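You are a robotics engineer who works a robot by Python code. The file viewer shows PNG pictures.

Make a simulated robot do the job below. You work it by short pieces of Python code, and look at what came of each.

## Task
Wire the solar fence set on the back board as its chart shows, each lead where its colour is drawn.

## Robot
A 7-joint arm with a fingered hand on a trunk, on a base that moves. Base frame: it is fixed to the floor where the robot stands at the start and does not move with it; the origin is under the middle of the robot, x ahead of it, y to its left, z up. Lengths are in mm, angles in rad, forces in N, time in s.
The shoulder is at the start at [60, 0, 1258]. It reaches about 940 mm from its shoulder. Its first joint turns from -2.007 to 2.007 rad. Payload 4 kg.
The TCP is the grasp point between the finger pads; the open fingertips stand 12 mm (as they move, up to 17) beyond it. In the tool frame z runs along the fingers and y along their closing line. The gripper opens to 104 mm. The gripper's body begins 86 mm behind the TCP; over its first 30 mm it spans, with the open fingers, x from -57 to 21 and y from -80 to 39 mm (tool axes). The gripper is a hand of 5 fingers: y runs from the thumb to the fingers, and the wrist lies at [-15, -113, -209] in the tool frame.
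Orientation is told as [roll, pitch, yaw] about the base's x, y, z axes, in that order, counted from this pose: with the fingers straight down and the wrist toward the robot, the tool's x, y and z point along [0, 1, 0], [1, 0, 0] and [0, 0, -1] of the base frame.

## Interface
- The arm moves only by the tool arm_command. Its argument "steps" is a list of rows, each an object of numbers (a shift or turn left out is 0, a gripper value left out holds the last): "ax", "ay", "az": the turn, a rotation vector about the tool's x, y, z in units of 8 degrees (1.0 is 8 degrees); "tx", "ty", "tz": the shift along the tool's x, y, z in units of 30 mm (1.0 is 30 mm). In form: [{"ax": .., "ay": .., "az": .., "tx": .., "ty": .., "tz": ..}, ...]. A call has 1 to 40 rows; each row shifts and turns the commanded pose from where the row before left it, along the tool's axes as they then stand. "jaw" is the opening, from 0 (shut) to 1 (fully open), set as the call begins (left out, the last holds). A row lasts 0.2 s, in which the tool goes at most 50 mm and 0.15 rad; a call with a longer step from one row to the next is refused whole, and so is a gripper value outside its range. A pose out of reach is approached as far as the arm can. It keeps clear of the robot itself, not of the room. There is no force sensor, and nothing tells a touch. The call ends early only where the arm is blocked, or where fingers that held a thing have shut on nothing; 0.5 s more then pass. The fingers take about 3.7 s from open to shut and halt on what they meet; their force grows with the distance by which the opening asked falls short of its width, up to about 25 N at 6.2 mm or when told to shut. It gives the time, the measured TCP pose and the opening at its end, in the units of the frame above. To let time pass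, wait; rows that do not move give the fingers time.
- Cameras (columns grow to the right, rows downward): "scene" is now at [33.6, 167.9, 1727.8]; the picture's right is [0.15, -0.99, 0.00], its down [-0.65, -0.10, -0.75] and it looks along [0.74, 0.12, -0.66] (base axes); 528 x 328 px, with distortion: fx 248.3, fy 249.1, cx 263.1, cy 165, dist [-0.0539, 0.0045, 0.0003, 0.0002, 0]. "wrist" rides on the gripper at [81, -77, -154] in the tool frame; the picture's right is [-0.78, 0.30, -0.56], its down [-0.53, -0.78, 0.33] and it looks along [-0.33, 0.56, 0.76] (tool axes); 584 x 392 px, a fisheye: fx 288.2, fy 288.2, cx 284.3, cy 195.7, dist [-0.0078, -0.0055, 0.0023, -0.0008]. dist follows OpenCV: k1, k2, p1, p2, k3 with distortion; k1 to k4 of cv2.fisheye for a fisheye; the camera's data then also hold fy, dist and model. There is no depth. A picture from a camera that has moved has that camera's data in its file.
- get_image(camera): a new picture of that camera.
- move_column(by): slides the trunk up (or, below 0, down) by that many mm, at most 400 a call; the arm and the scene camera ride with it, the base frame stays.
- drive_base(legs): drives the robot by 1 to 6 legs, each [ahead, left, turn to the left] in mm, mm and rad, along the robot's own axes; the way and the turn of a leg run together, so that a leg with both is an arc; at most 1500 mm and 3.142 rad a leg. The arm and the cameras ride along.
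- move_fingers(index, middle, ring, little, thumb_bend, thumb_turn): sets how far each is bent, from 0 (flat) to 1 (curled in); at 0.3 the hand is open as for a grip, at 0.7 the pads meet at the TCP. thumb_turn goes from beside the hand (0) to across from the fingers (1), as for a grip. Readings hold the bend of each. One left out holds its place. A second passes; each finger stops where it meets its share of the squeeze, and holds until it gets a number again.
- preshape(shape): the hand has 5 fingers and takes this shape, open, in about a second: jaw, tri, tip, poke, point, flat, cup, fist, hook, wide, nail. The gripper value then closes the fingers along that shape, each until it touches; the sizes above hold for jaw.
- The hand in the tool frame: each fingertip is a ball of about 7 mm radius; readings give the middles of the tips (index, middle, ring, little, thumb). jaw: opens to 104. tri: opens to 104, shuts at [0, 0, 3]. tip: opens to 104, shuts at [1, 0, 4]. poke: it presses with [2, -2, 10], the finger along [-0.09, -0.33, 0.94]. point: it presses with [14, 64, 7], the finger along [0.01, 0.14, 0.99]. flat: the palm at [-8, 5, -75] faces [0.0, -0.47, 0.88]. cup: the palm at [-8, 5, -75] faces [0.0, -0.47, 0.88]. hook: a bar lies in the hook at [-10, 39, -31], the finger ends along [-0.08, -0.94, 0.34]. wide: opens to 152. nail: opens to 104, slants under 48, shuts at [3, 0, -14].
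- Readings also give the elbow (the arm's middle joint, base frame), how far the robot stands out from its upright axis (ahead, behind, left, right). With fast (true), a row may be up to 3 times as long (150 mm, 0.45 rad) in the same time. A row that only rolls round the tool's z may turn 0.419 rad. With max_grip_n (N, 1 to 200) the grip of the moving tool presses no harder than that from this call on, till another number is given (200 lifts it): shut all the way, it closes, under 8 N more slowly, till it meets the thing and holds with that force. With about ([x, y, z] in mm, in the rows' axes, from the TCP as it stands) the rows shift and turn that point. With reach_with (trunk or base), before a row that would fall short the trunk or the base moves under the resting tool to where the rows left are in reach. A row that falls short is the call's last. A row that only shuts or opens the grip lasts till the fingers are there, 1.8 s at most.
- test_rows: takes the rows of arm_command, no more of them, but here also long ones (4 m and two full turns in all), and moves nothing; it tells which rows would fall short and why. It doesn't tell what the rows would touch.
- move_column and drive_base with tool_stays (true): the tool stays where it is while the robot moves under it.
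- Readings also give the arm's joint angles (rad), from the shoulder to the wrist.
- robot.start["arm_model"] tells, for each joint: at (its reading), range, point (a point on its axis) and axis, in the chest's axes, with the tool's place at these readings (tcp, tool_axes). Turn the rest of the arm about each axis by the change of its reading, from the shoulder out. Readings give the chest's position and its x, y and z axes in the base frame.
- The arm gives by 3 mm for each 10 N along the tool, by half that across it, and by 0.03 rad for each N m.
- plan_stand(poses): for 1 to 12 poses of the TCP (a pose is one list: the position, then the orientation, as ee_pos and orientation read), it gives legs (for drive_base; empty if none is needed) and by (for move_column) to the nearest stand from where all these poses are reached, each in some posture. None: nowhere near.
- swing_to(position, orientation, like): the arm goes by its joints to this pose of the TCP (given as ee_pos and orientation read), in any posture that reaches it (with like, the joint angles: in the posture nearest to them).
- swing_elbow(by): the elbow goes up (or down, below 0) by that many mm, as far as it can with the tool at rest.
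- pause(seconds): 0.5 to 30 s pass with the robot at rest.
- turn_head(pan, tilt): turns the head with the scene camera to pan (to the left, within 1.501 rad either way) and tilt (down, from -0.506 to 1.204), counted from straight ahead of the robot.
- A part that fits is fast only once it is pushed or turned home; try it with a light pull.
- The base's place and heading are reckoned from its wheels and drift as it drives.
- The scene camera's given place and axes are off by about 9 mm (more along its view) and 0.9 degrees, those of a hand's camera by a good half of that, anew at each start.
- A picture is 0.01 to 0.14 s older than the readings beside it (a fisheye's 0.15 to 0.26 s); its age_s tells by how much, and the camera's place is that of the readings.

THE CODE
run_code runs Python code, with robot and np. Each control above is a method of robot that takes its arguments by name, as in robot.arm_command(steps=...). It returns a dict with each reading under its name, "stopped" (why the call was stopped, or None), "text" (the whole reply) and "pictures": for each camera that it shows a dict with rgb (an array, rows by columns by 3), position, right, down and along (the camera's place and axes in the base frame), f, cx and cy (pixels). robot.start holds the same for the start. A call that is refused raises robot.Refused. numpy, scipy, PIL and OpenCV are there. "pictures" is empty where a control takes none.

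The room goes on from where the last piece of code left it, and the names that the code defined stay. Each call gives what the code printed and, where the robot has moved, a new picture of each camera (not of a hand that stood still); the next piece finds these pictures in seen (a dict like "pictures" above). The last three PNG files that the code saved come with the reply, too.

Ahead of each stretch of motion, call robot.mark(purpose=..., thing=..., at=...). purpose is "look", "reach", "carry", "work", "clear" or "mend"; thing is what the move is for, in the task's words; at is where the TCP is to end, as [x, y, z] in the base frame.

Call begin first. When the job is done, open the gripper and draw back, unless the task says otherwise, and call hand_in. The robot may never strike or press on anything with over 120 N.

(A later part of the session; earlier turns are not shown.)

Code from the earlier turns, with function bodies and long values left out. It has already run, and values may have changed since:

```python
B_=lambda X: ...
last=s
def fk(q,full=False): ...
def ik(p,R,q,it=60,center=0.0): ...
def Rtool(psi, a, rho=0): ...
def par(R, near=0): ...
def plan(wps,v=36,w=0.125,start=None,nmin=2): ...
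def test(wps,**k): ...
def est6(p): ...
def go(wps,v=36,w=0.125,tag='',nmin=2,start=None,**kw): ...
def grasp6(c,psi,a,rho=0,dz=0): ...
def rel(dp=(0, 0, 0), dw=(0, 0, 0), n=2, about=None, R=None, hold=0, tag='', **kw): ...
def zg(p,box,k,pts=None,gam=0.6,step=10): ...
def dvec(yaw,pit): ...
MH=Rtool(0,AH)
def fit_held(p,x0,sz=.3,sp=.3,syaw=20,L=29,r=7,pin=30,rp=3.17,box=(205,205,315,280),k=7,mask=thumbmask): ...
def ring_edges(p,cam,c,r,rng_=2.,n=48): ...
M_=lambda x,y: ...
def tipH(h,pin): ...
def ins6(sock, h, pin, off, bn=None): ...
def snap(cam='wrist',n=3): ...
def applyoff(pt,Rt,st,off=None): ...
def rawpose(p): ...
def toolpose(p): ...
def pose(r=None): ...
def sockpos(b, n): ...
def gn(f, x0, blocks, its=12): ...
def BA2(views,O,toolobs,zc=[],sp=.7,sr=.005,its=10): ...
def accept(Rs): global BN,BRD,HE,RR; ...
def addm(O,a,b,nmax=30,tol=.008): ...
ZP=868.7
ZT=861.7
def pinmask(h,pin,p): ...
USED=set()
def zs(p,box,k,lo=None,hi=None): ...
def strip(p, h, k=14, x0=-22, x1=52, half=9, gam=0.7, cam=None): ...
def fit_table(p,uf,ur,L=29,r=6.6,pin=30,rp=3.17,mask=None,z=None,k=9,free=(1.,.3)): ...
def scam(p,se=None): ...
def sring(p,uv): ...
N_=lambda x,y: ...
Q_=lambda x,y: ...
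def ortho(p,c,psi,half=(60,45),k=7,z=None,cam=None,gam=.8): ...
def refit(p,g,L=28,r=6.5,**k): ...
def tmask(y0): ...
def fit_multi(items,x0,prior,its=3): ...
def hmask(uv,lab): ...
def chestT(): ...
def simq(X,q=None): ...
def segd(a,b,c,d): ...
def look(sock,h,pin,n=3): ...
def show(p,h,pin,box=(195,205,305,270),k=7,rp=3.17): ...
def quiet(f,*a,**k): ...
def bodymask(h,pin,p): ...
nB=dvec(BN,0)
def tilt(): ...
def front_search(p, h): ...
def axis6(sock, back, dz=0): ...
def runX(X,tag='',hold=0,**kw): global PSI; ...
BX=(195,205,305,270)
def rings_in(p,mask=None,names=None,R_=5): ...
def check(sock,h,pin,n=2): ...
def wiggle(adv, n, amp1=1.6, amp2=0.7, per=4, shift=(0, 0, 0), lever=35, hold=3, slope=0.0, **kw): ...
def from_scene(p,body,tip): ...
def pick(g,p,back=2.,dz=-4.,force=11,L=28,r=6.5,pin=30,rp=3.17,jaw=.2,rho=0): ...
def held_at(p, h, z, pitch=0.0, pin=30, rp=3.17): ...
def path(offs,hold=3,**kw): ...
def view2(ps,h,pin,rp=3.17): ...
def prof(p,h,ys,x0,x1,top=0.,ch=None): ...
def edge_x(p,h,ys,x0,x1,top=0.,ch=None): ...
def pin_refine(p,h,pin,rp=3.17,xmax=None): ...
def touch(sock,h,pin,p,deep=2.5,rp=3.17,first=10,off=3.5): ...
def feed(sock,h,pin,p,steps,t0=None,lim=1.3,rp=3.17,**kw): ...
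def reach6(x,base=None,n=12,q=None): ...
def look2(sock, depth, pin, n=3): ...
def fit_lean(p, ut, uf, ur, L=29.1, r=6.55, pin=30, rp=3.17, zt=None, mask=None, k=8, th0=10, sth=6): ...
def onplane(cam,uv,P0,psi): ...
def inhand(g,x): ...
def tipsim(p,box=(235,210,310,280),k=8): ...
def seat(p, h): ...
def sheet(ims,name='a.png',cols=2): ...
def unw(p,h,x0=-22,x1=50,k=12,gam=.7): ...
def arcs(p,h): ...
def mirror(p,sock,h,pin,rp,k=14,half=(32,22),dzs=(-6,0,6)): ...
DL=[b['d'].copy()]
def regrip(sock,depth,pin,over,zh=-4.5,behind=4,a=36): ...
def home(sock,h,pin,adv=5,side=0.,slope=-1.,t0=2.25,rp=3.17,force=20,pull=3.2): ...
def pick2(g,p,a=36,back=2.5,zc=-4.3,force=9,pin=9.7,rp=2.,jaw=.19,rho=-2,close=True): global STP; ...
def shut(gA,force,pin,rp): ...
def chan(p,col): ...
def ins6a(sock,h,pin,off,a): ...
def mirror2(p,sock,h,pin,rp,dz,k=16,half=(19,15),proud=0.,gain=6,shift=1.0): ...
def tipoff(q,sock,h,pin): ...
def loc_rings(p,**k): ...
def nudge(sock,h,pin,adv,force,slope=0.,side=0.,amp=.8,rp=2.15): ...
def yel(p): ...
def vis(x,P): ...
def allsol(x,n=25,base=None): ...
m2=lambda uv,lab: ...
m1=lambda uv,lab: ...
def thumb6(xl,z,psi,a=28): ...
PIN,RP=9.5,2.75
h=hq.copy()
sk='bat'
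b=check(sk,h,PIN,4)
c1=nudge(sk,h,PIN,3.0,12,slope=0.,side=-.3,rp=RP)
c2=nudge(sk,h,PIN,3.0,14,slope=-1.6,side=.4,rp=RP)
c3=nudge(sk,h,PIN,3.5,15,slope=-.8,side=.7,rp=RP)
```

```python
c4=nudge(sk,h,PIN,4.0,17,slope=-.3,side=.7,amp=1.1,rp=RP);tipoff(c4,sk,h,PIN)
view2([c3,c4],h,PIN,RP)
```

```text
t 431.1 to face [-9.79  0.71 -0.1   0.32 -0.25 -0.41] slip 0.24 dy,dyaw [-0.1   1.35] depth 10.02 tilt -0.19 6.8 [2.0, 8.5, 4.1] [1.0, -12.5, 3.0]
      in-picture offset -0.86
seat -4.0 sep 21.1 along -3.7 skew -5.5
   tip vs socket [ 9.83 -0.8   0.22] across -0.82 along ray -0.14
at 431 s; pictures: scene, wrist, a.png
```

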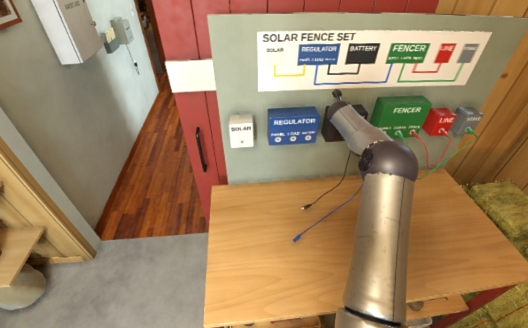

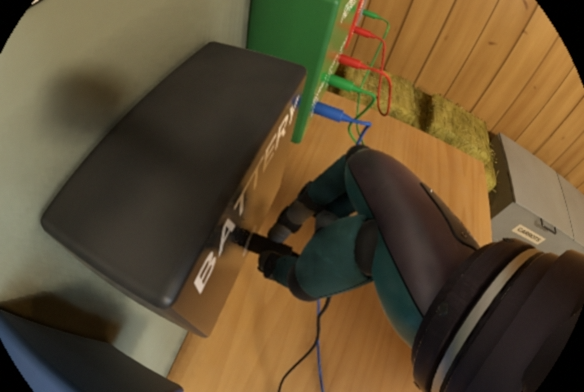

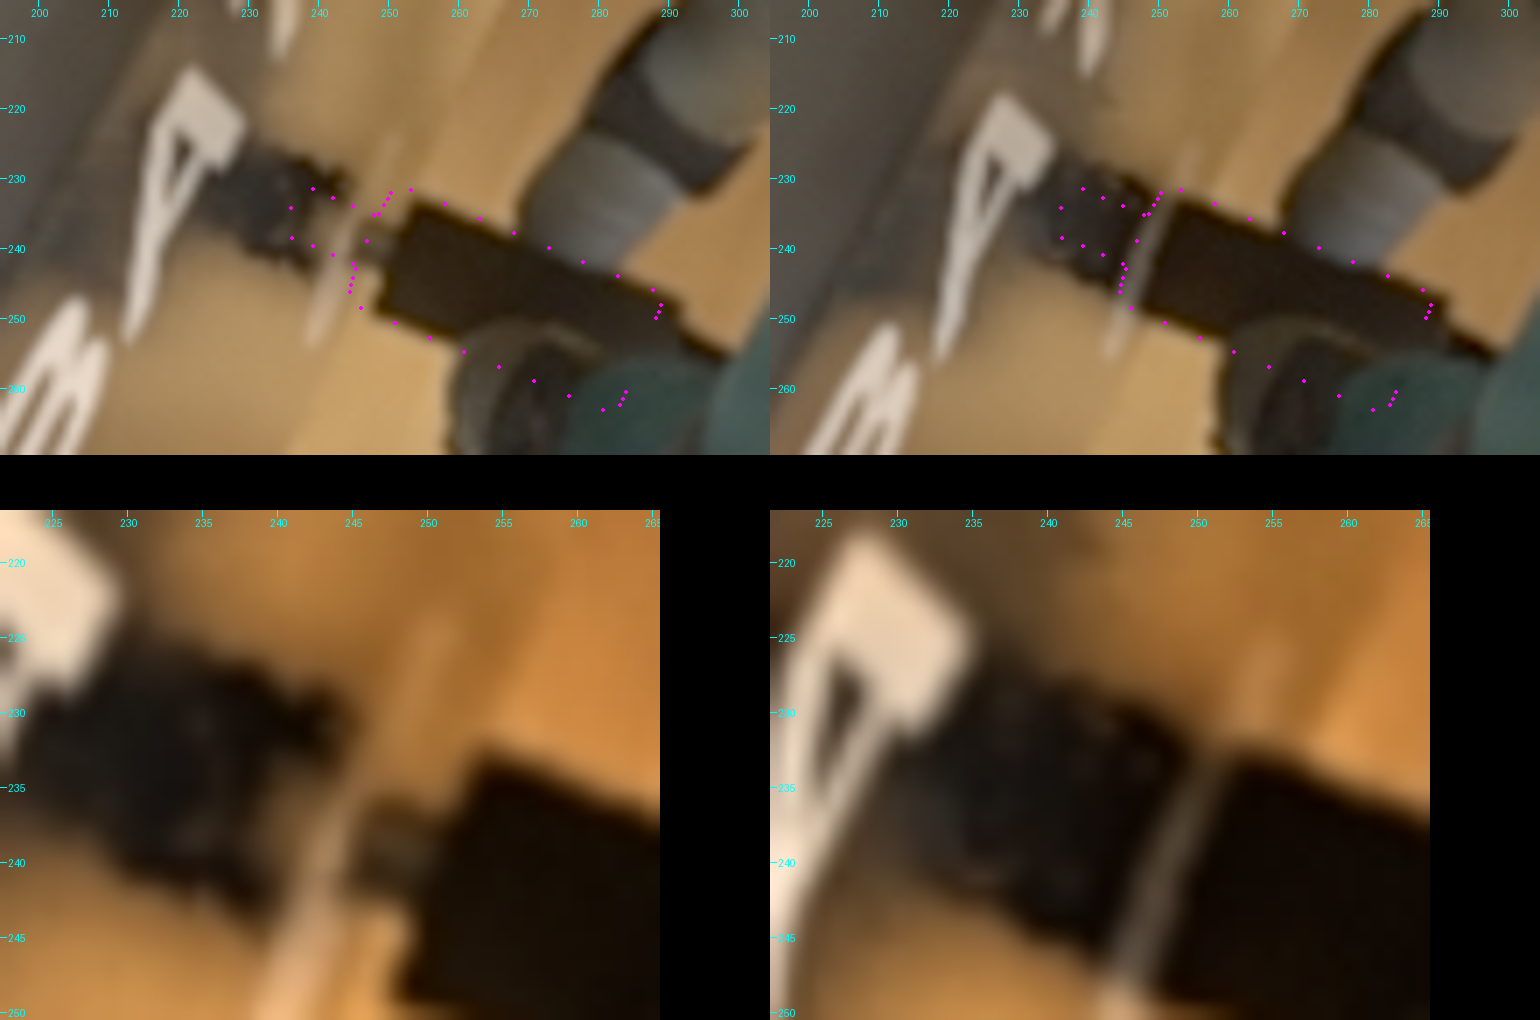

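```python
wiggle(2.2,4,amp1=.8,amp2=.4,shift=[0,.2,0],slope=-.3,hold=2,max_grip_n=19);a=check(sk,h,PIN,3)
back=(2.19-tilt())*3.2+4.0;print(back)
quiet(rel,-nB*back+[0,-1.2,1.3],n=3,hold=3);b=check(sk,h,PIN,3)
bx=(230,215,285,260)
sheet([show(p,h,PIN,box=BX,rp=RP) for p in (a,b)]+[zs(p,bx,14) for p in(a,b)])
```

```text
t 432.4 to face [-12.73   0.48  -0.82   0.64  -0.33  -0.3 ] slip -2.59 dy,dyaw [0.03 0.9 ] depth 10.14 tilt -0.53 6.2 [1.1, 8.7, 3.2] [-1.4, -13.7, 2.7]
      in-picture offset -0.83
12.692343574309346
t 433.6 to face [-7.01 -0.94  0.06  0.23 -0.79 -0.35] slip 1.84 dy,dyaw [-0.78 -1.88] depth 8.85 tilt 2.97 6.2 [1.7, 9.0, 3.7] [1.5, -13.0, 3.6]
      in-picture offset 0.19
at 434 s; pictures: scene, wrist, a.png
```

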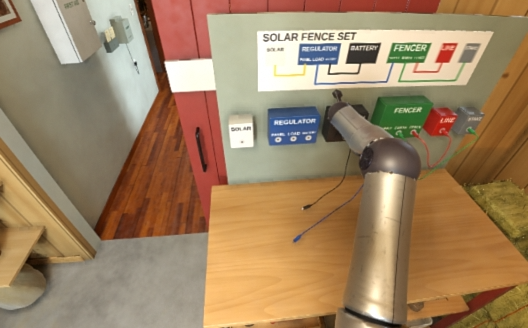

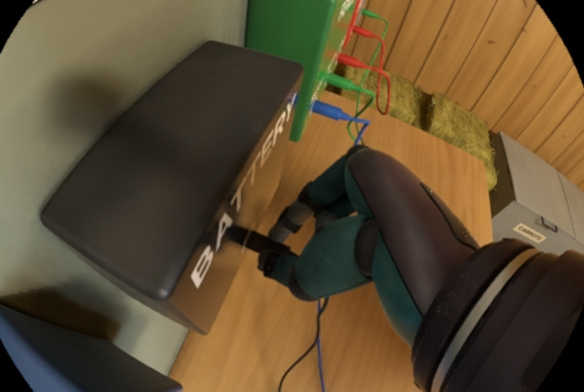

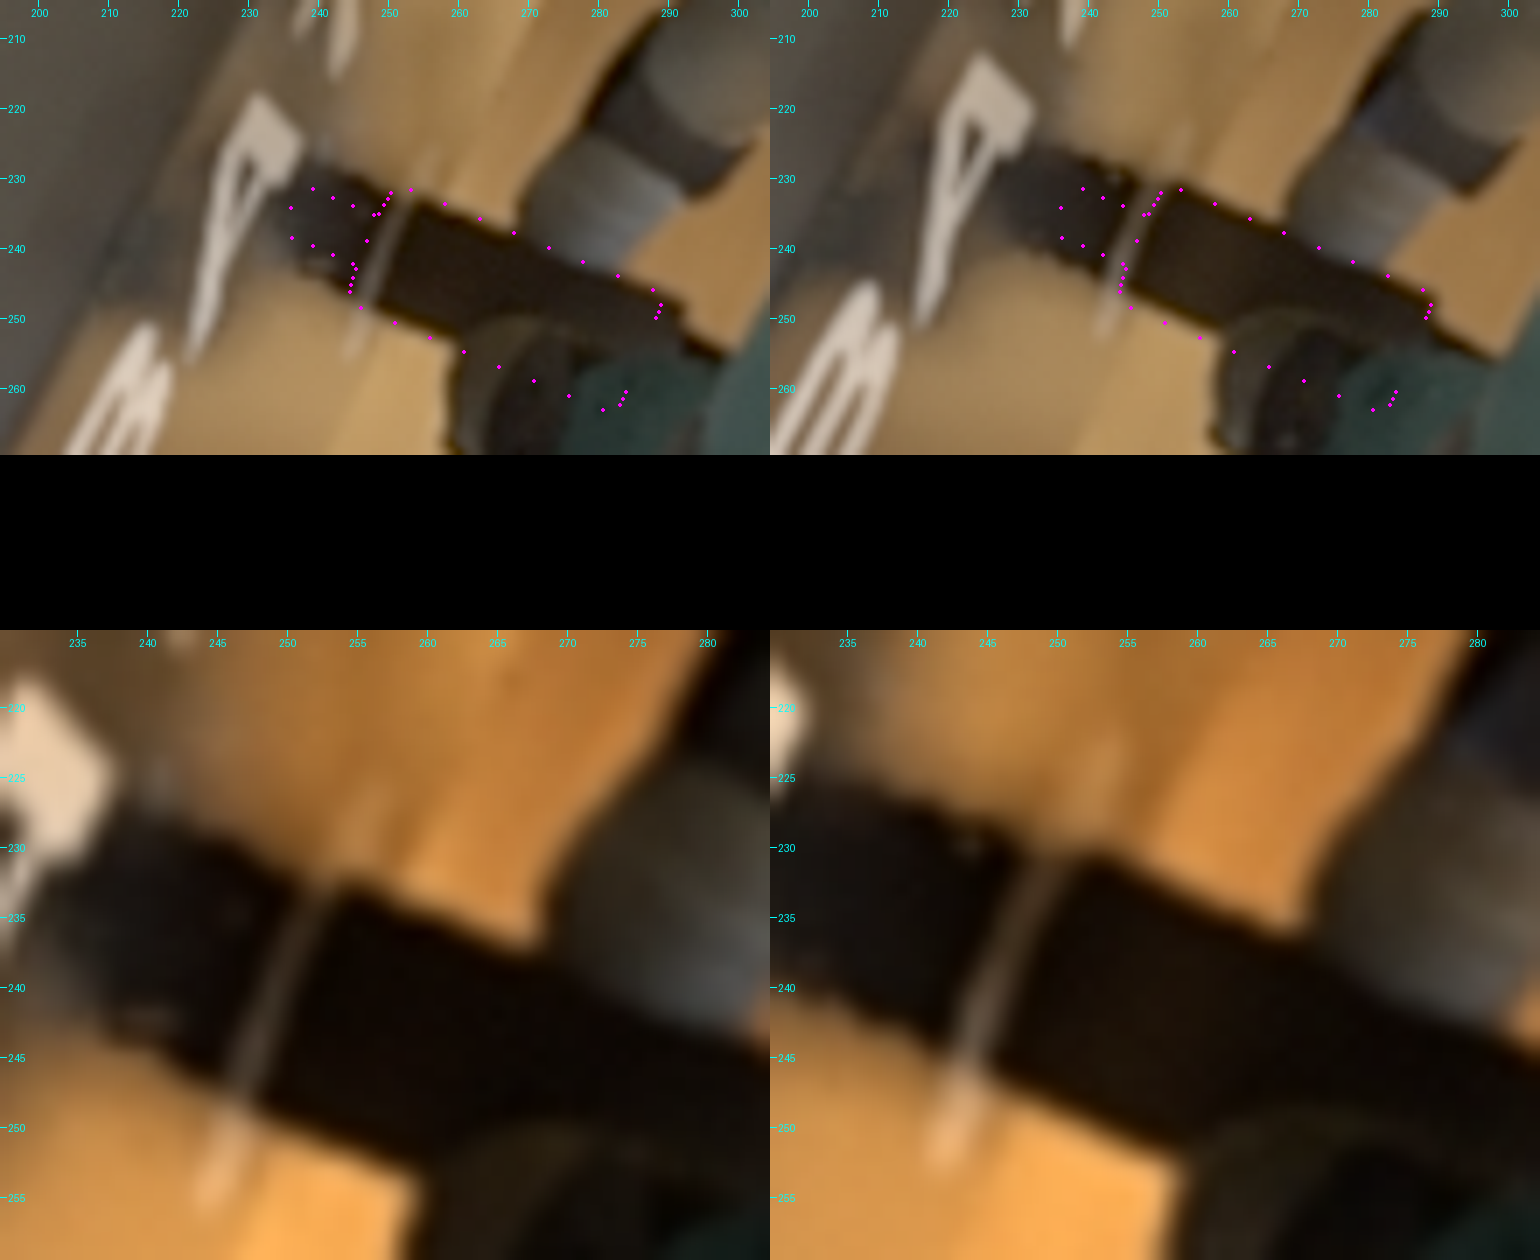

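```python
S=snap('scene',4)
sheet([zg(S,(290,190,330,220),20,gam=.8)])
k1=from_scene(S,(305.5,207.3),(301,208.7));print('k1',k1)
for a_ in (15,22,28):
    print('a',a_);allsol(grasp6(k1[:3],103,a_,rho=-2),n=12)
c0=est6(b)
hov=grasp6(k1[:3]+10*dvec(103+90,0)-2*dvec(103,0),103,22,dz=32)
wps=[c0+[-14,0,32,0,0,0],c0+[-70,25,42,15,0,0],[940,170,1120,75,24,0],hov+[0,5,70,0,0,0],hov]
t=test(wps,start=c0);print(simq(plan(wps,start=c0)))
```

```text
k1 [963.27  172.616 868.7   104.387   0.   ]
a 15
   [ 0.87  1.71  1.16  1.04  2.16 -0.51  2.82] margin 0.19 elbow [ 548.   21. 1210.]
   [ 0.66  1.45  0.58  1.04  0.26  0.39 -1.05] margin 1.01 elbow [ 600.   73. 1298.]
   [ 0.06  1.47 -0.61  1.04 -1.34 -0.91  1.6 ] margin 1.01 elbow [ 673.  264. 1294.]
   [ 0.75  1.53  0.78  1.04 -0.22  0.39 -0.74] margin 1.01 elbow [ 581.   48. 1273.]
a 22
   [ 0.67  1.51  0.58  0.94  0.33  0.54 -1.06] margin 0.91 elbow [ 599.   69. 1280.]
   [ 0.13  1.51 -0.61  0.94 -1.37 -1.02  1.7 ] margin 0.91 elbow [ 672.  243. 1277.]
   [ 0.89  1.84  1.37  0.94  2.11 -0.68  2.74] margin 0.26 elbow [ 536.   24. 1165.]
   [ 0.75  1.58  0.8   0.94 -0.06  0.53 -0.85] margin 0.91 elbow [ 580.   47. 1256.]
a 28
   [ 0.88  1.91  1.5   0.84  2.13 -0.8   2.67] margin 0.34 elbow [ 536.   33. 1141.]
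   [ 0.18  1.56 -0.6   0.84 -1.39 -1.1   1.78] margin 0.81 elbow [ 670.  223. 1260.]
   [ 0.73  1.61  0.77  0.84  0.09  0.65 -0.92] margin 0.81 elbow [ 584.   52. 1244.]
20 rows: would fall short: row 16, 17, 18, 19, 20 (row 16: joint 7 at its end (1 is at the shoulder); short by 17.0 mm and 0.052 rad; another posture of the arm reaches the last pose; with reach_with the robot looks for a place from which the rows are in reach)
fingertips at the last pose, as now bent (base frame): [[699.0, 680.0, 897.0], [716.0, 649.0, 950.0], [728.0, 636.0, 951.0], [736.0, 626.0, 951.0], [685.0, 664.0, 898.0]]
(array([ 0.914,  2.019,  1.832,  1.005,  1.571, -0.973, -3.002]), array([ 325.5  ,  287.122, 1258.322]), array([ 517.152,   36.817, 1106.272]), array([ 866.671,   50.108, 1093.005]))
at 434 s; pictures: scene, wrist, a.png
```

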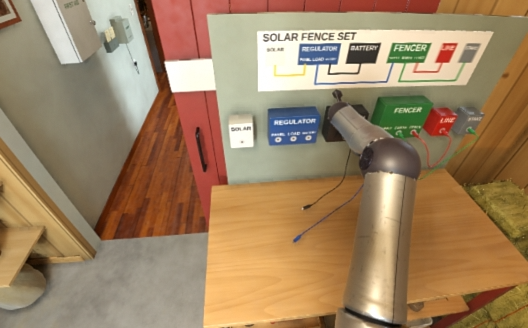

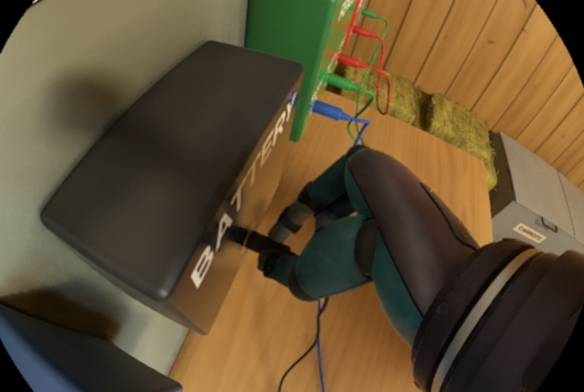

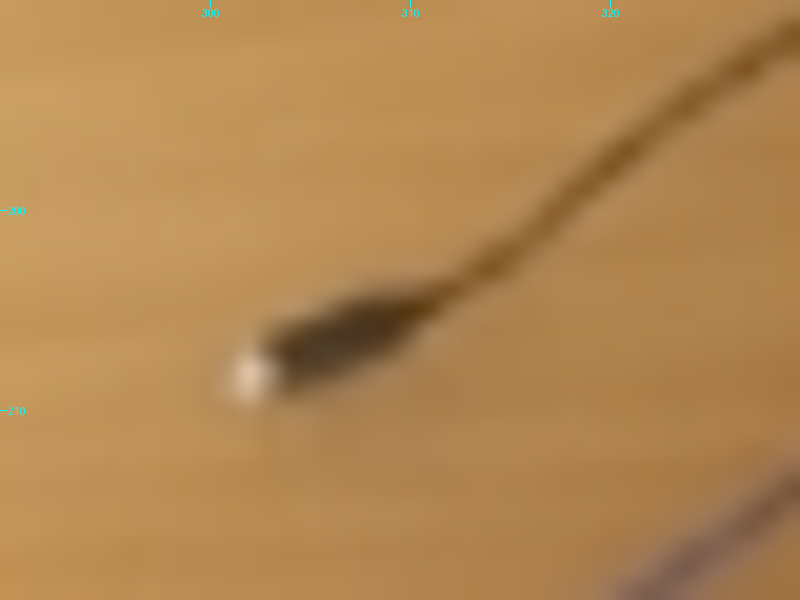

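```python
def qof(x,q0,it=60):
    cp,cR=chestT();q,e=ik(cR.T@(x[:3]-cp),cR.T@Rtool(*x[3:]),np.array(q0,float),it);return q,e
def xof(q,near=0):
    cp,cR=chestT();o=fk(q);return np.r_[cR@o[0]+cp,par(cR@o[1],near)]
k1=from_scene(S,(306.0,206.6),(302,208.2));print(k1)
hov=grasp6(k1[:3]+8*dvec(108+90,0)+2*dvec(108,0),108,20,dz=34)
xa=c0+[-70,20,42,0,0,0];xb=hov+[-25,15,130,-8,0,0]
qa,e=qof(xa,last['joint angles']);qb,e2=qof(xb,[.66,1.3,.58,1.1,.3,.4,-1.05]);print(qa,e,qb,e2)
for s_ in np.linspace(0,1,11): print(xof(qa+s_*(qb-qa),50).round())
```

```text
[966.835 169.539 868.7   109.3     0.   ]
[ 0.427  0.754  0.309  1.209  2.102 -0.815 -1.109] 5.184487413159588e-06 [ 0.7    1.039  0.531  1.316  0.367  0.518 -0.846] 6.796446005540618e-06
[ 984.   40. 1210.    2.   28.    0.]
[1007.   33. 1209.   10.   30.   -5.]
[1028.   36. 1206.   18.   32.  -10.]
[1043.   46. 1198.   28.   32.  -14.]
[1053.   64. 1186.   38.   30.  -16.]
[1055.   86. 1169.   48.   28.  -17.]
[1048.  110. 1147.   59.   26.  -17.]
[1032.  135. 1121.   70.   24.  -15.]
[1008.  156. 1093.   81.   22.  -11.]
[ 975.  172. 1064.   91.   20.   -6.]
[ 934.  182. 1036.  100.   20.    0.]
at 434 s; pictures: none, as the robot has not moved
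```

```python
def jpath(qa,qb,bul,n=10,near=50):
    return [xof(qa+s_*(qb-qa)+4*s_*(1-s_)*np.array(bul),near) for s_ in np.linspace(0,1,n+1)]
JP_=jpath(qa,qb,[0.0,-.2,0,.42,0,0,0])
for x in JP_: print(x.round())
wps=[c0+[-14,0,30,0,0,0]]+JP_+[hov+[-4,4,55,-1,0,0],hov]
t=test(wps,start=c0);print(simq(plan(wps,start=c0)))
```

```text
[ 984.   40. 1210.    2.   28.    0.]
[ 970.   56. 1191.   12.   26.   -4.]
[ 960.   79. 1172.   23.   24.   -7.]
[ 952.  107. 1153.   35.   22.   -8.]
[ 945.  138. 1134.   46.   21.   -8.]
[ 938.  168. 1117.   57.   21.   -7.]
[ 932.  194. 1102.   68.   21.   -6.]
[ 929.  211. 1087.   78.   21.   -5.]
[ 928.  217. 1073.   87.   21.   -3.]
[ 930.  208. 1056.   94.   21.   -2.]
[ 934.  182. 1036.  100.   20.    0.]
23 rows: every row is in reach
fingertips at the last pose, as now bent (base frame): [[702.0, 684.0, 899.0], [720.0, 656.0, 954.0], [732.0, 643.0, 955.0], [742.0, 634.0, 955.0], [688.0, 666.0, 900.0]]
(array([ 0.553,  1.378,  0.325,  0.953,  0.609,  0.676, -1.181]), array([ 325.523,  287.139, 1258.322]), array([ 617.466,  105.862, 1324.712]), array([ 877.956,   50.864, 1097.467]))
at 434 s; pictures: scene, wrist
```

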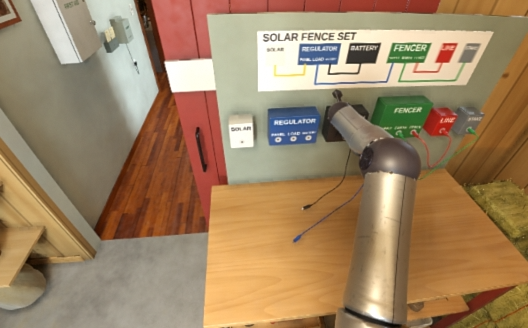

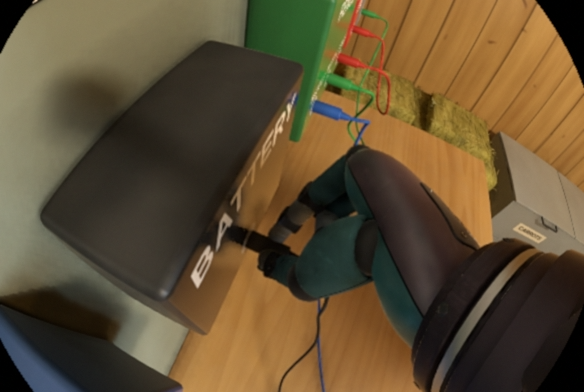

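```python
robot.mark(purpose='clear',thing='black plug in BATTERY box',at=B_(xa[:3]).round().tolist())
quiet(rel,nB*1.8,n=1,hold=3,jaw=.23);USED.add('bat');bBat=b
q=snap('wrist',2);q['d']=DL[0].copy();print(last['fingertips'][::4],tilt(),est6(q))
robot.mark(purpose='reach',thing='black lead, second plug',at=B_(grasp6(k1[:3],108,20)[:3]).round().tolist())
if last['finger_gap']>18:
    go(wps,v=30,start=est6(q),hold=3,jaw=.2)
W=snap('wrist',4);S=snap('scene',2)
g,i0=refit(W,np.r_[k1[:2],ZT+6.85,k1[3],0],L=29,r=6.55,pin=PIN,rp=RP,mask=tmask(255),free=(.3,.03))
sheet([zg(q,(200,200,310,280),7),i0,zg(W,(180,170,400,330),4)])
```

```text
[[-0.2, 20.3, 4.2], [0.0, -20.7, 3.7]] 2.190283581672401 [1054.349   20.842 1166.492    2.386   27.569    0.38 ]
t 441.1 pose [957.7 166.8 901.5 107.8  20.2   0.1] gap 21.0 q [0.562, 1.389, 0.34, 0.944, 0.581, 0.674, -1.166] elbow [ 614.  108. 1321.] chest [ 267.  294. 1258.]
   err [-1.75 -0.56 -4.51 -0.22  0.23  0.11] tilt 2.16
plug [966.89 169.91 105.71  29.69   6.55] from [966.8 169.5 109.3] rms 0.12 40
at 441 s; pictures: scene, wrist, a.png
```

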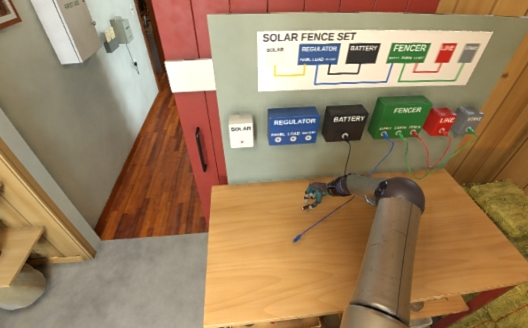

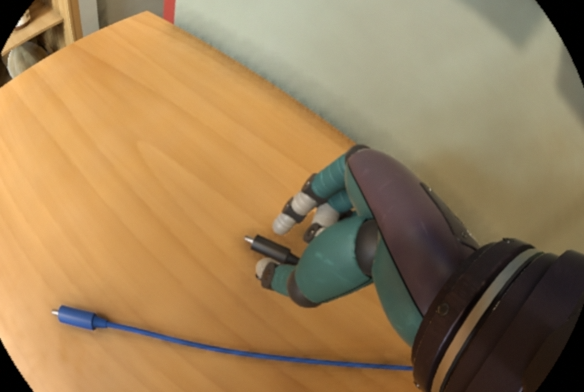

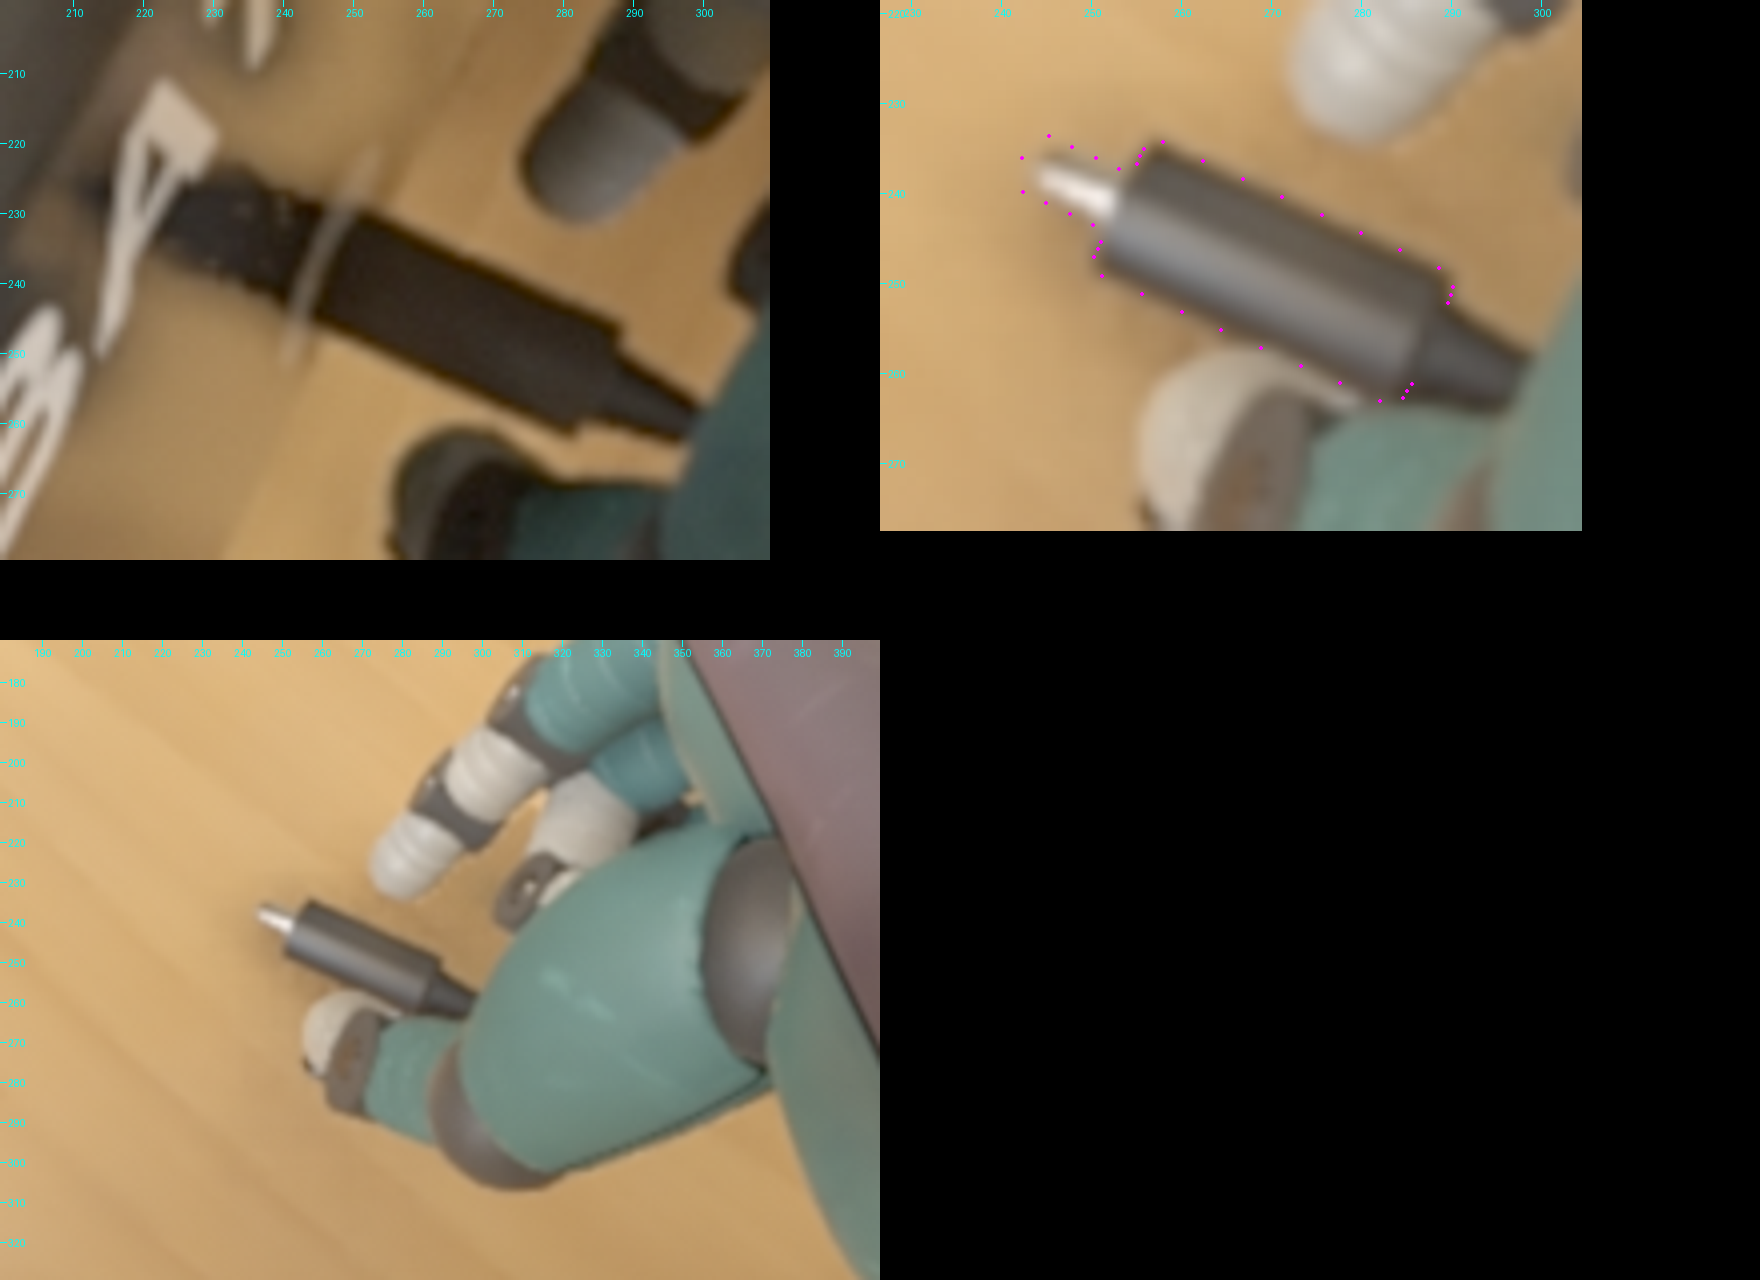

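```python
o=fit_lean(W,(243.8,237.3),(254,241.5),(287,256),pin=PIN,rp=RP,mask=tmask(255))
print(o[0] if isinstance(o,tuple) else o)
sheet([o[-1],zs(W,(238,228,300,268),14)])
```

```text
plug [966.38 169.45 869.88] [100.5  11.2] from [966.8 169.6 103.4  10. ] rms 0.12 45
[966.382 169.454 869.883 100.456 -11.188]
at 441 s; pictures: a.png
```

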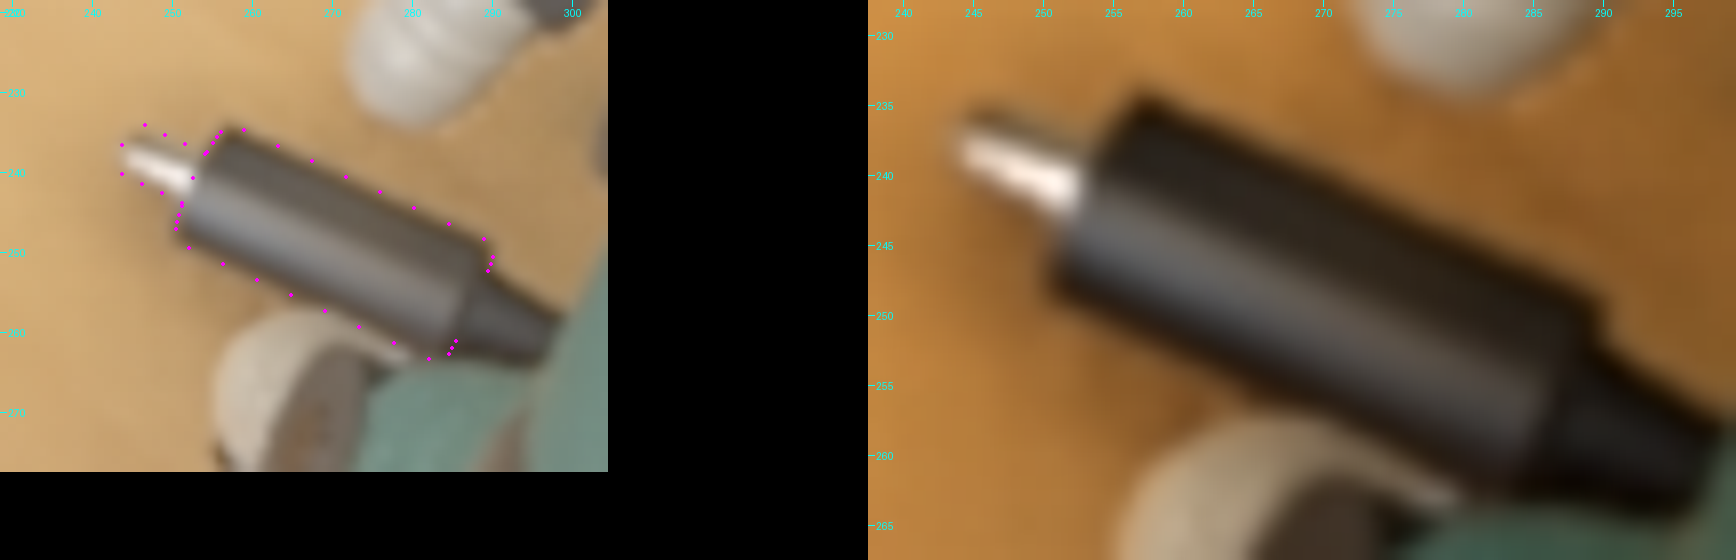

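```python
gl=o[0].copy();gl[3]=101.5;gl[4]=-9
c=np.r_[(gl[:3]-2.5*dvec(gl[3],0))[:2],ZP-1.0]
wps=[grasp6(c,102,24,rho=-2,dz=15),grasp6(c,102,24,rho=-2)];STP=wps[-1]
go(wps,v=8,start=est6(W),hold=2,jaw=.17)
Wa=snap('wrist',3);gA,i1=refit(Wa,g,L=29,r=6.55,pin=PIN,rp=RP,mask=tmask(252),free=(1,.03));hA=inhand(gA,est6(Wa));print('in hand',hA.round(1),inhand(gl,est6(Wa)).round(1))
if abs(hA[1])<3.5 and abs(hA[3])<9 and 1<hA[0]<8.5:
    gB=gA.copy();gB[3]-=4;gB[4]=-9
    Wb,h=shut(gB,4,PIN,RP)
else: sheet([i1,tipsim(Wa)])
```

```text
t 442.8 pose [967.  164.  872.5 102.5  23.7  -2.2] gap 18.0 q [0.595, 1.489, 0.394, 0.885, 0.634, 0.632, -1.187] elbow [ 609.   95. 1285.] chest [ 268.  294. 1259.]
   err [-0.5  -1.09  1.61  0.45 -0.28 -0.18] tilt 1.88
plug [965.86 166.89 100.81  29.51   6.56] from [966.9 169.9 105.7] rms 0.17 41
in hand [ 4.3  0.5 -4.3 -1.7 12.3] [ 6.3 -0.6 -2.5 -0.6  3.3]
[966.872 164.024 873.333 102.453  23.637  -2.153] 1.7448796154260189
held [ 3.49  0.51 -2.77 -4.81  3.19 28.51  6.54] rms 0.31 36 tip [27.36 -1.5  -1.44]
seat -2.8 sep 23.1 along -0.5 skew -5.9
444.2 [0.66, 0.97, 0.99, 1.0, 0.67, 1.0] 9.3 [[3.1, -11.7, -2.4], [2.6, 11.4, -1.6]]
at 444 s; pictures: scene, wrist, a.png
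```

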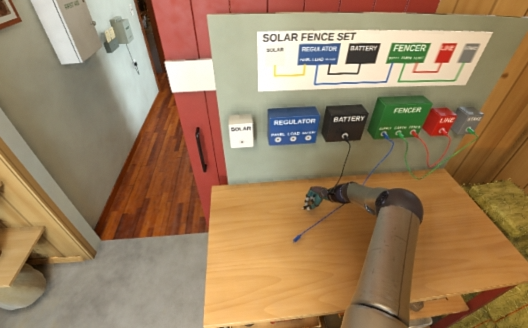

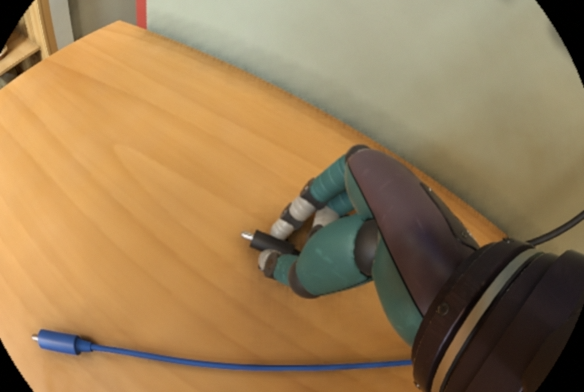

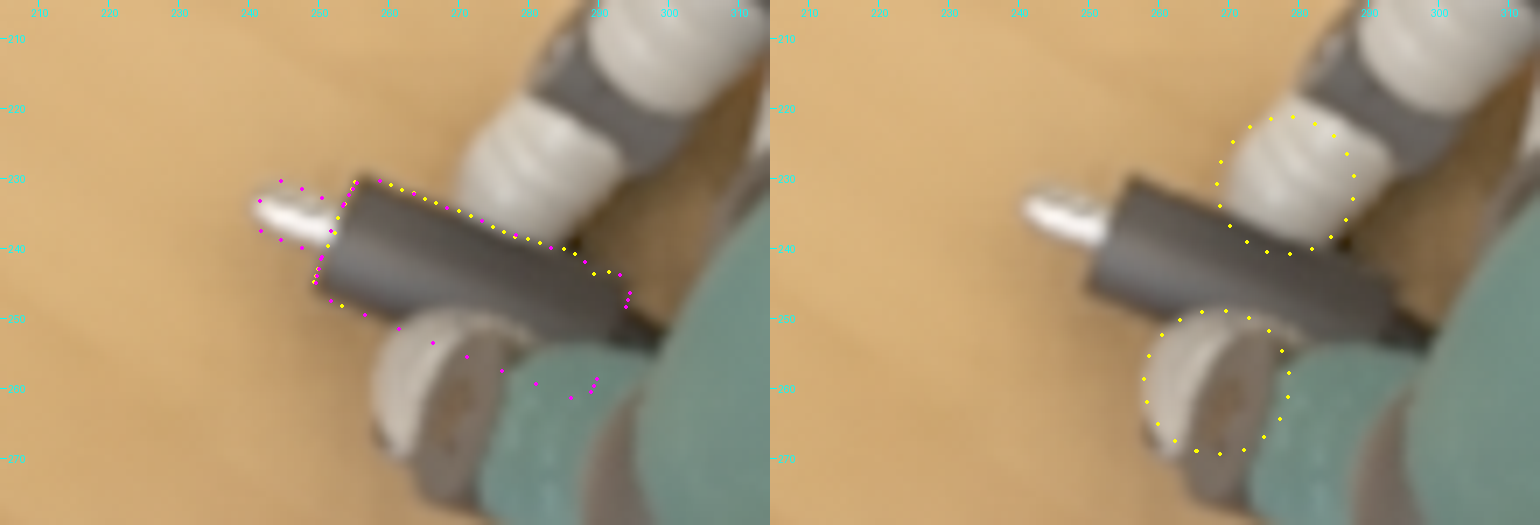

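```python
sk='rbat'
robot.mark(purpose='carry',thing='black lead, second plug to regulator BATTERY',at=B_(axis6(sk,25)[:3]).round().tolist())
N6=STP+[0,0,22,-4,0,2]
go([N6],v=7,start=STP,hold=0);STP=N6
W1=snap('wrist',2)
quiet(rel,[0,0,0],n=1,hold=2,jaw=0.0,max_grip_n=10)
W2=snap('wrist',3)
ims=[]
for p in (W1,W2):
    hh,im=fit_held(p,h,L=29,r=6.55,pin=PIN,rp=RP,mask=hmask);seat(p,hh);ims+=[im,tipsim(p,(205,205,315,280),7)]
sheet(ims)
wps=[[968,168,980,62,26,0],[985,170,1100,18,31,0],[1024,169,1167,3,34,0]]
t=test(wps,v=22,w=.1,start=STP);print(simq(plan(wps,start=STP)))
```

```text
t 445.7 pose [965.  164.9 893.7  98.2  23.9   0.1] gap 6.9 q [0.585, 1.408, 0.367, 0.97, 0.648, 0.579, -1.094] elbow [ 613.   99. 1314.] chest [ 268.  294. 1259.]
   err [-2.47 -0.26  0.81  0.15 -0.05  0.06] tilt 2.11
held [ 3.49  0.93 -2.81 -1.11  3.22 28.47  6.51] rms 0.3 35 tip [27.45  0.46 -1.46]
seat -2.7 sep 24.0 along -1.2 skew -5.2
445.7 [0.65, 0.97, 0.99, 1.0, 0.68, 1.0] 6.9 [[3.1, -11.7, -2.4], [1.4, 12.2, -2.1]]
held [ 3.62  1.16 -2.81 -1.82  3.27 28.23  6.49] rms 0.28 36 tip [27.57  0.4  -1.45]
seat -3.3 sep 24.0 along -1.3 skew -5.9
446.3 [0.65, 0.98, 1.0, 1.0, 0.68, 1.0] 5.6 [[3.1, -11.7, -2.4], [1.4, 12.2, -2.1]]
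20 rows: every row is in reach
fingertips at the last pose, as now bent (base frame): [[764.0, 706.0, 1165.0], [722.0, 693.0, 1209.0], [707.0, 684.0, 1205.0], [695.0, 678.0, 1204.0], [748.0, 724.0, 1166.0]]
(array([ 0.363,  0.901,  0.611,  1.244,  1.665, -0.989, -0.655]), array([ 324.864,  287.942, 1258.675]), array([ 581.278,  189.739, 1475.717]), array([ 888.731,  275.53 , 1332.112]))
at 446 s; pictures: scene, wrist, a.png
```

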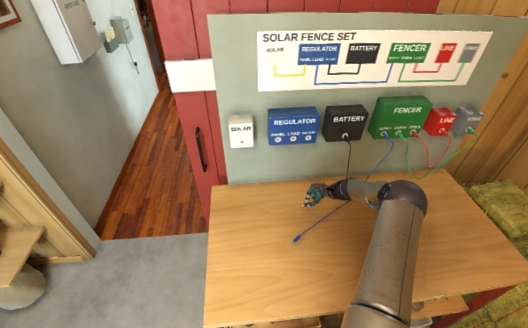

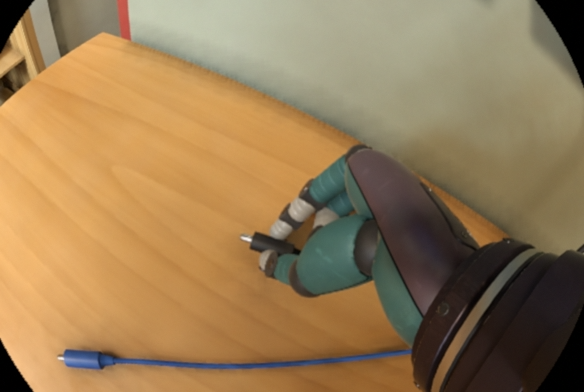

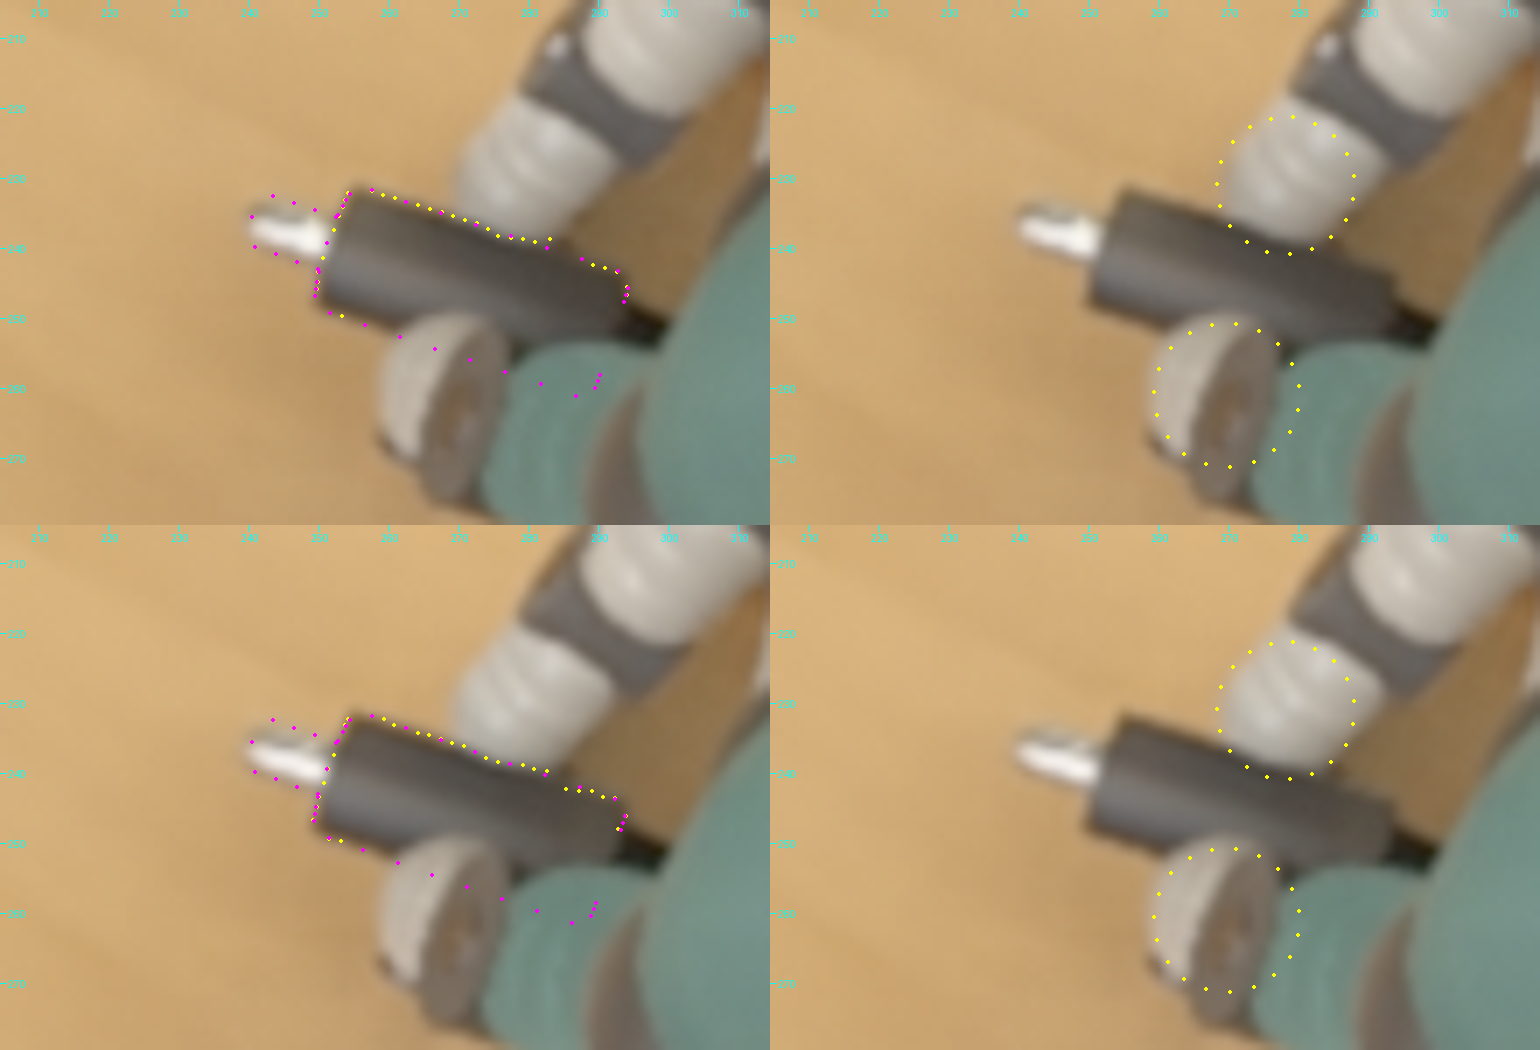

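```python
h=hh.copy()
go(wps,v=22,w=.1,start=STP,hold=3);STP=np.array(wps[-1],float)
W=snap('wrist',4)
hh,im=fit_held(W,h,L=29,r=6.55,pin=PIN,rp=RP,mask=hmask);seat(W,hh)
h,im2=held_at(W,hh,-9.8,pitch=9.,pin=PIN,rp=RP)
p=look(sk,h,PIN,n=8)
sheet([im,zg(p,(150,185,305,275),6),mirror(p,sk,h,PIN,RP)])
```

```text
t 451.0 pose [1023.3  170.5 1168.2    3.5   34.    -0.4] gap 5.5 q [0.36, 0.89, 0.602, 1.255, 1.665, -0.981, -0.653] elbow [ 581.  194. 1476.] chest [ 266.  294. 1258.]
   err [-0.7   1.54  1.2   0.5  -0.02 -0.4 ] tilt 2.05
held [ 3.47  1.1  -2.86 -1.68  3.35 28.27  6.4 ] rms 0.22 38 tip [27.42  0.4  -1.46]
seat -3.2 sep 24.0 along -1.2 skew -5.8
held [ 4.94 -2.05 -9.8   1.07  9.   29.64  6.6 ] rms 0.18 39 tip [28.88 -1.6  -6.01]
panel uv [135.13 366.03] v,z,r [ 290.1  1153.03   12.53] rms 0.1 48
load uv [173.13 292.98] v,z,r [ 228.72 1153.2    12.51] rms 0.11 48
rbat uv [211.64 224.81] v,z,r [ 167.59 1153.52   12.34] rms 0.13 48
d [ 1.56  0.56 -0.2  -2.83 -0.02 -3.11]
to face [26.61  0.73 -0.94 -4.78 -6.98  0.54] [1.1, 11.7, 3.8] [-0.1, -12.2, 2.5]
-6 [187.6 214.3]
0 [182.2 212. ]
6 [176.6 209.7]
at 451 s; pictures: scene, wrist, a.png
```

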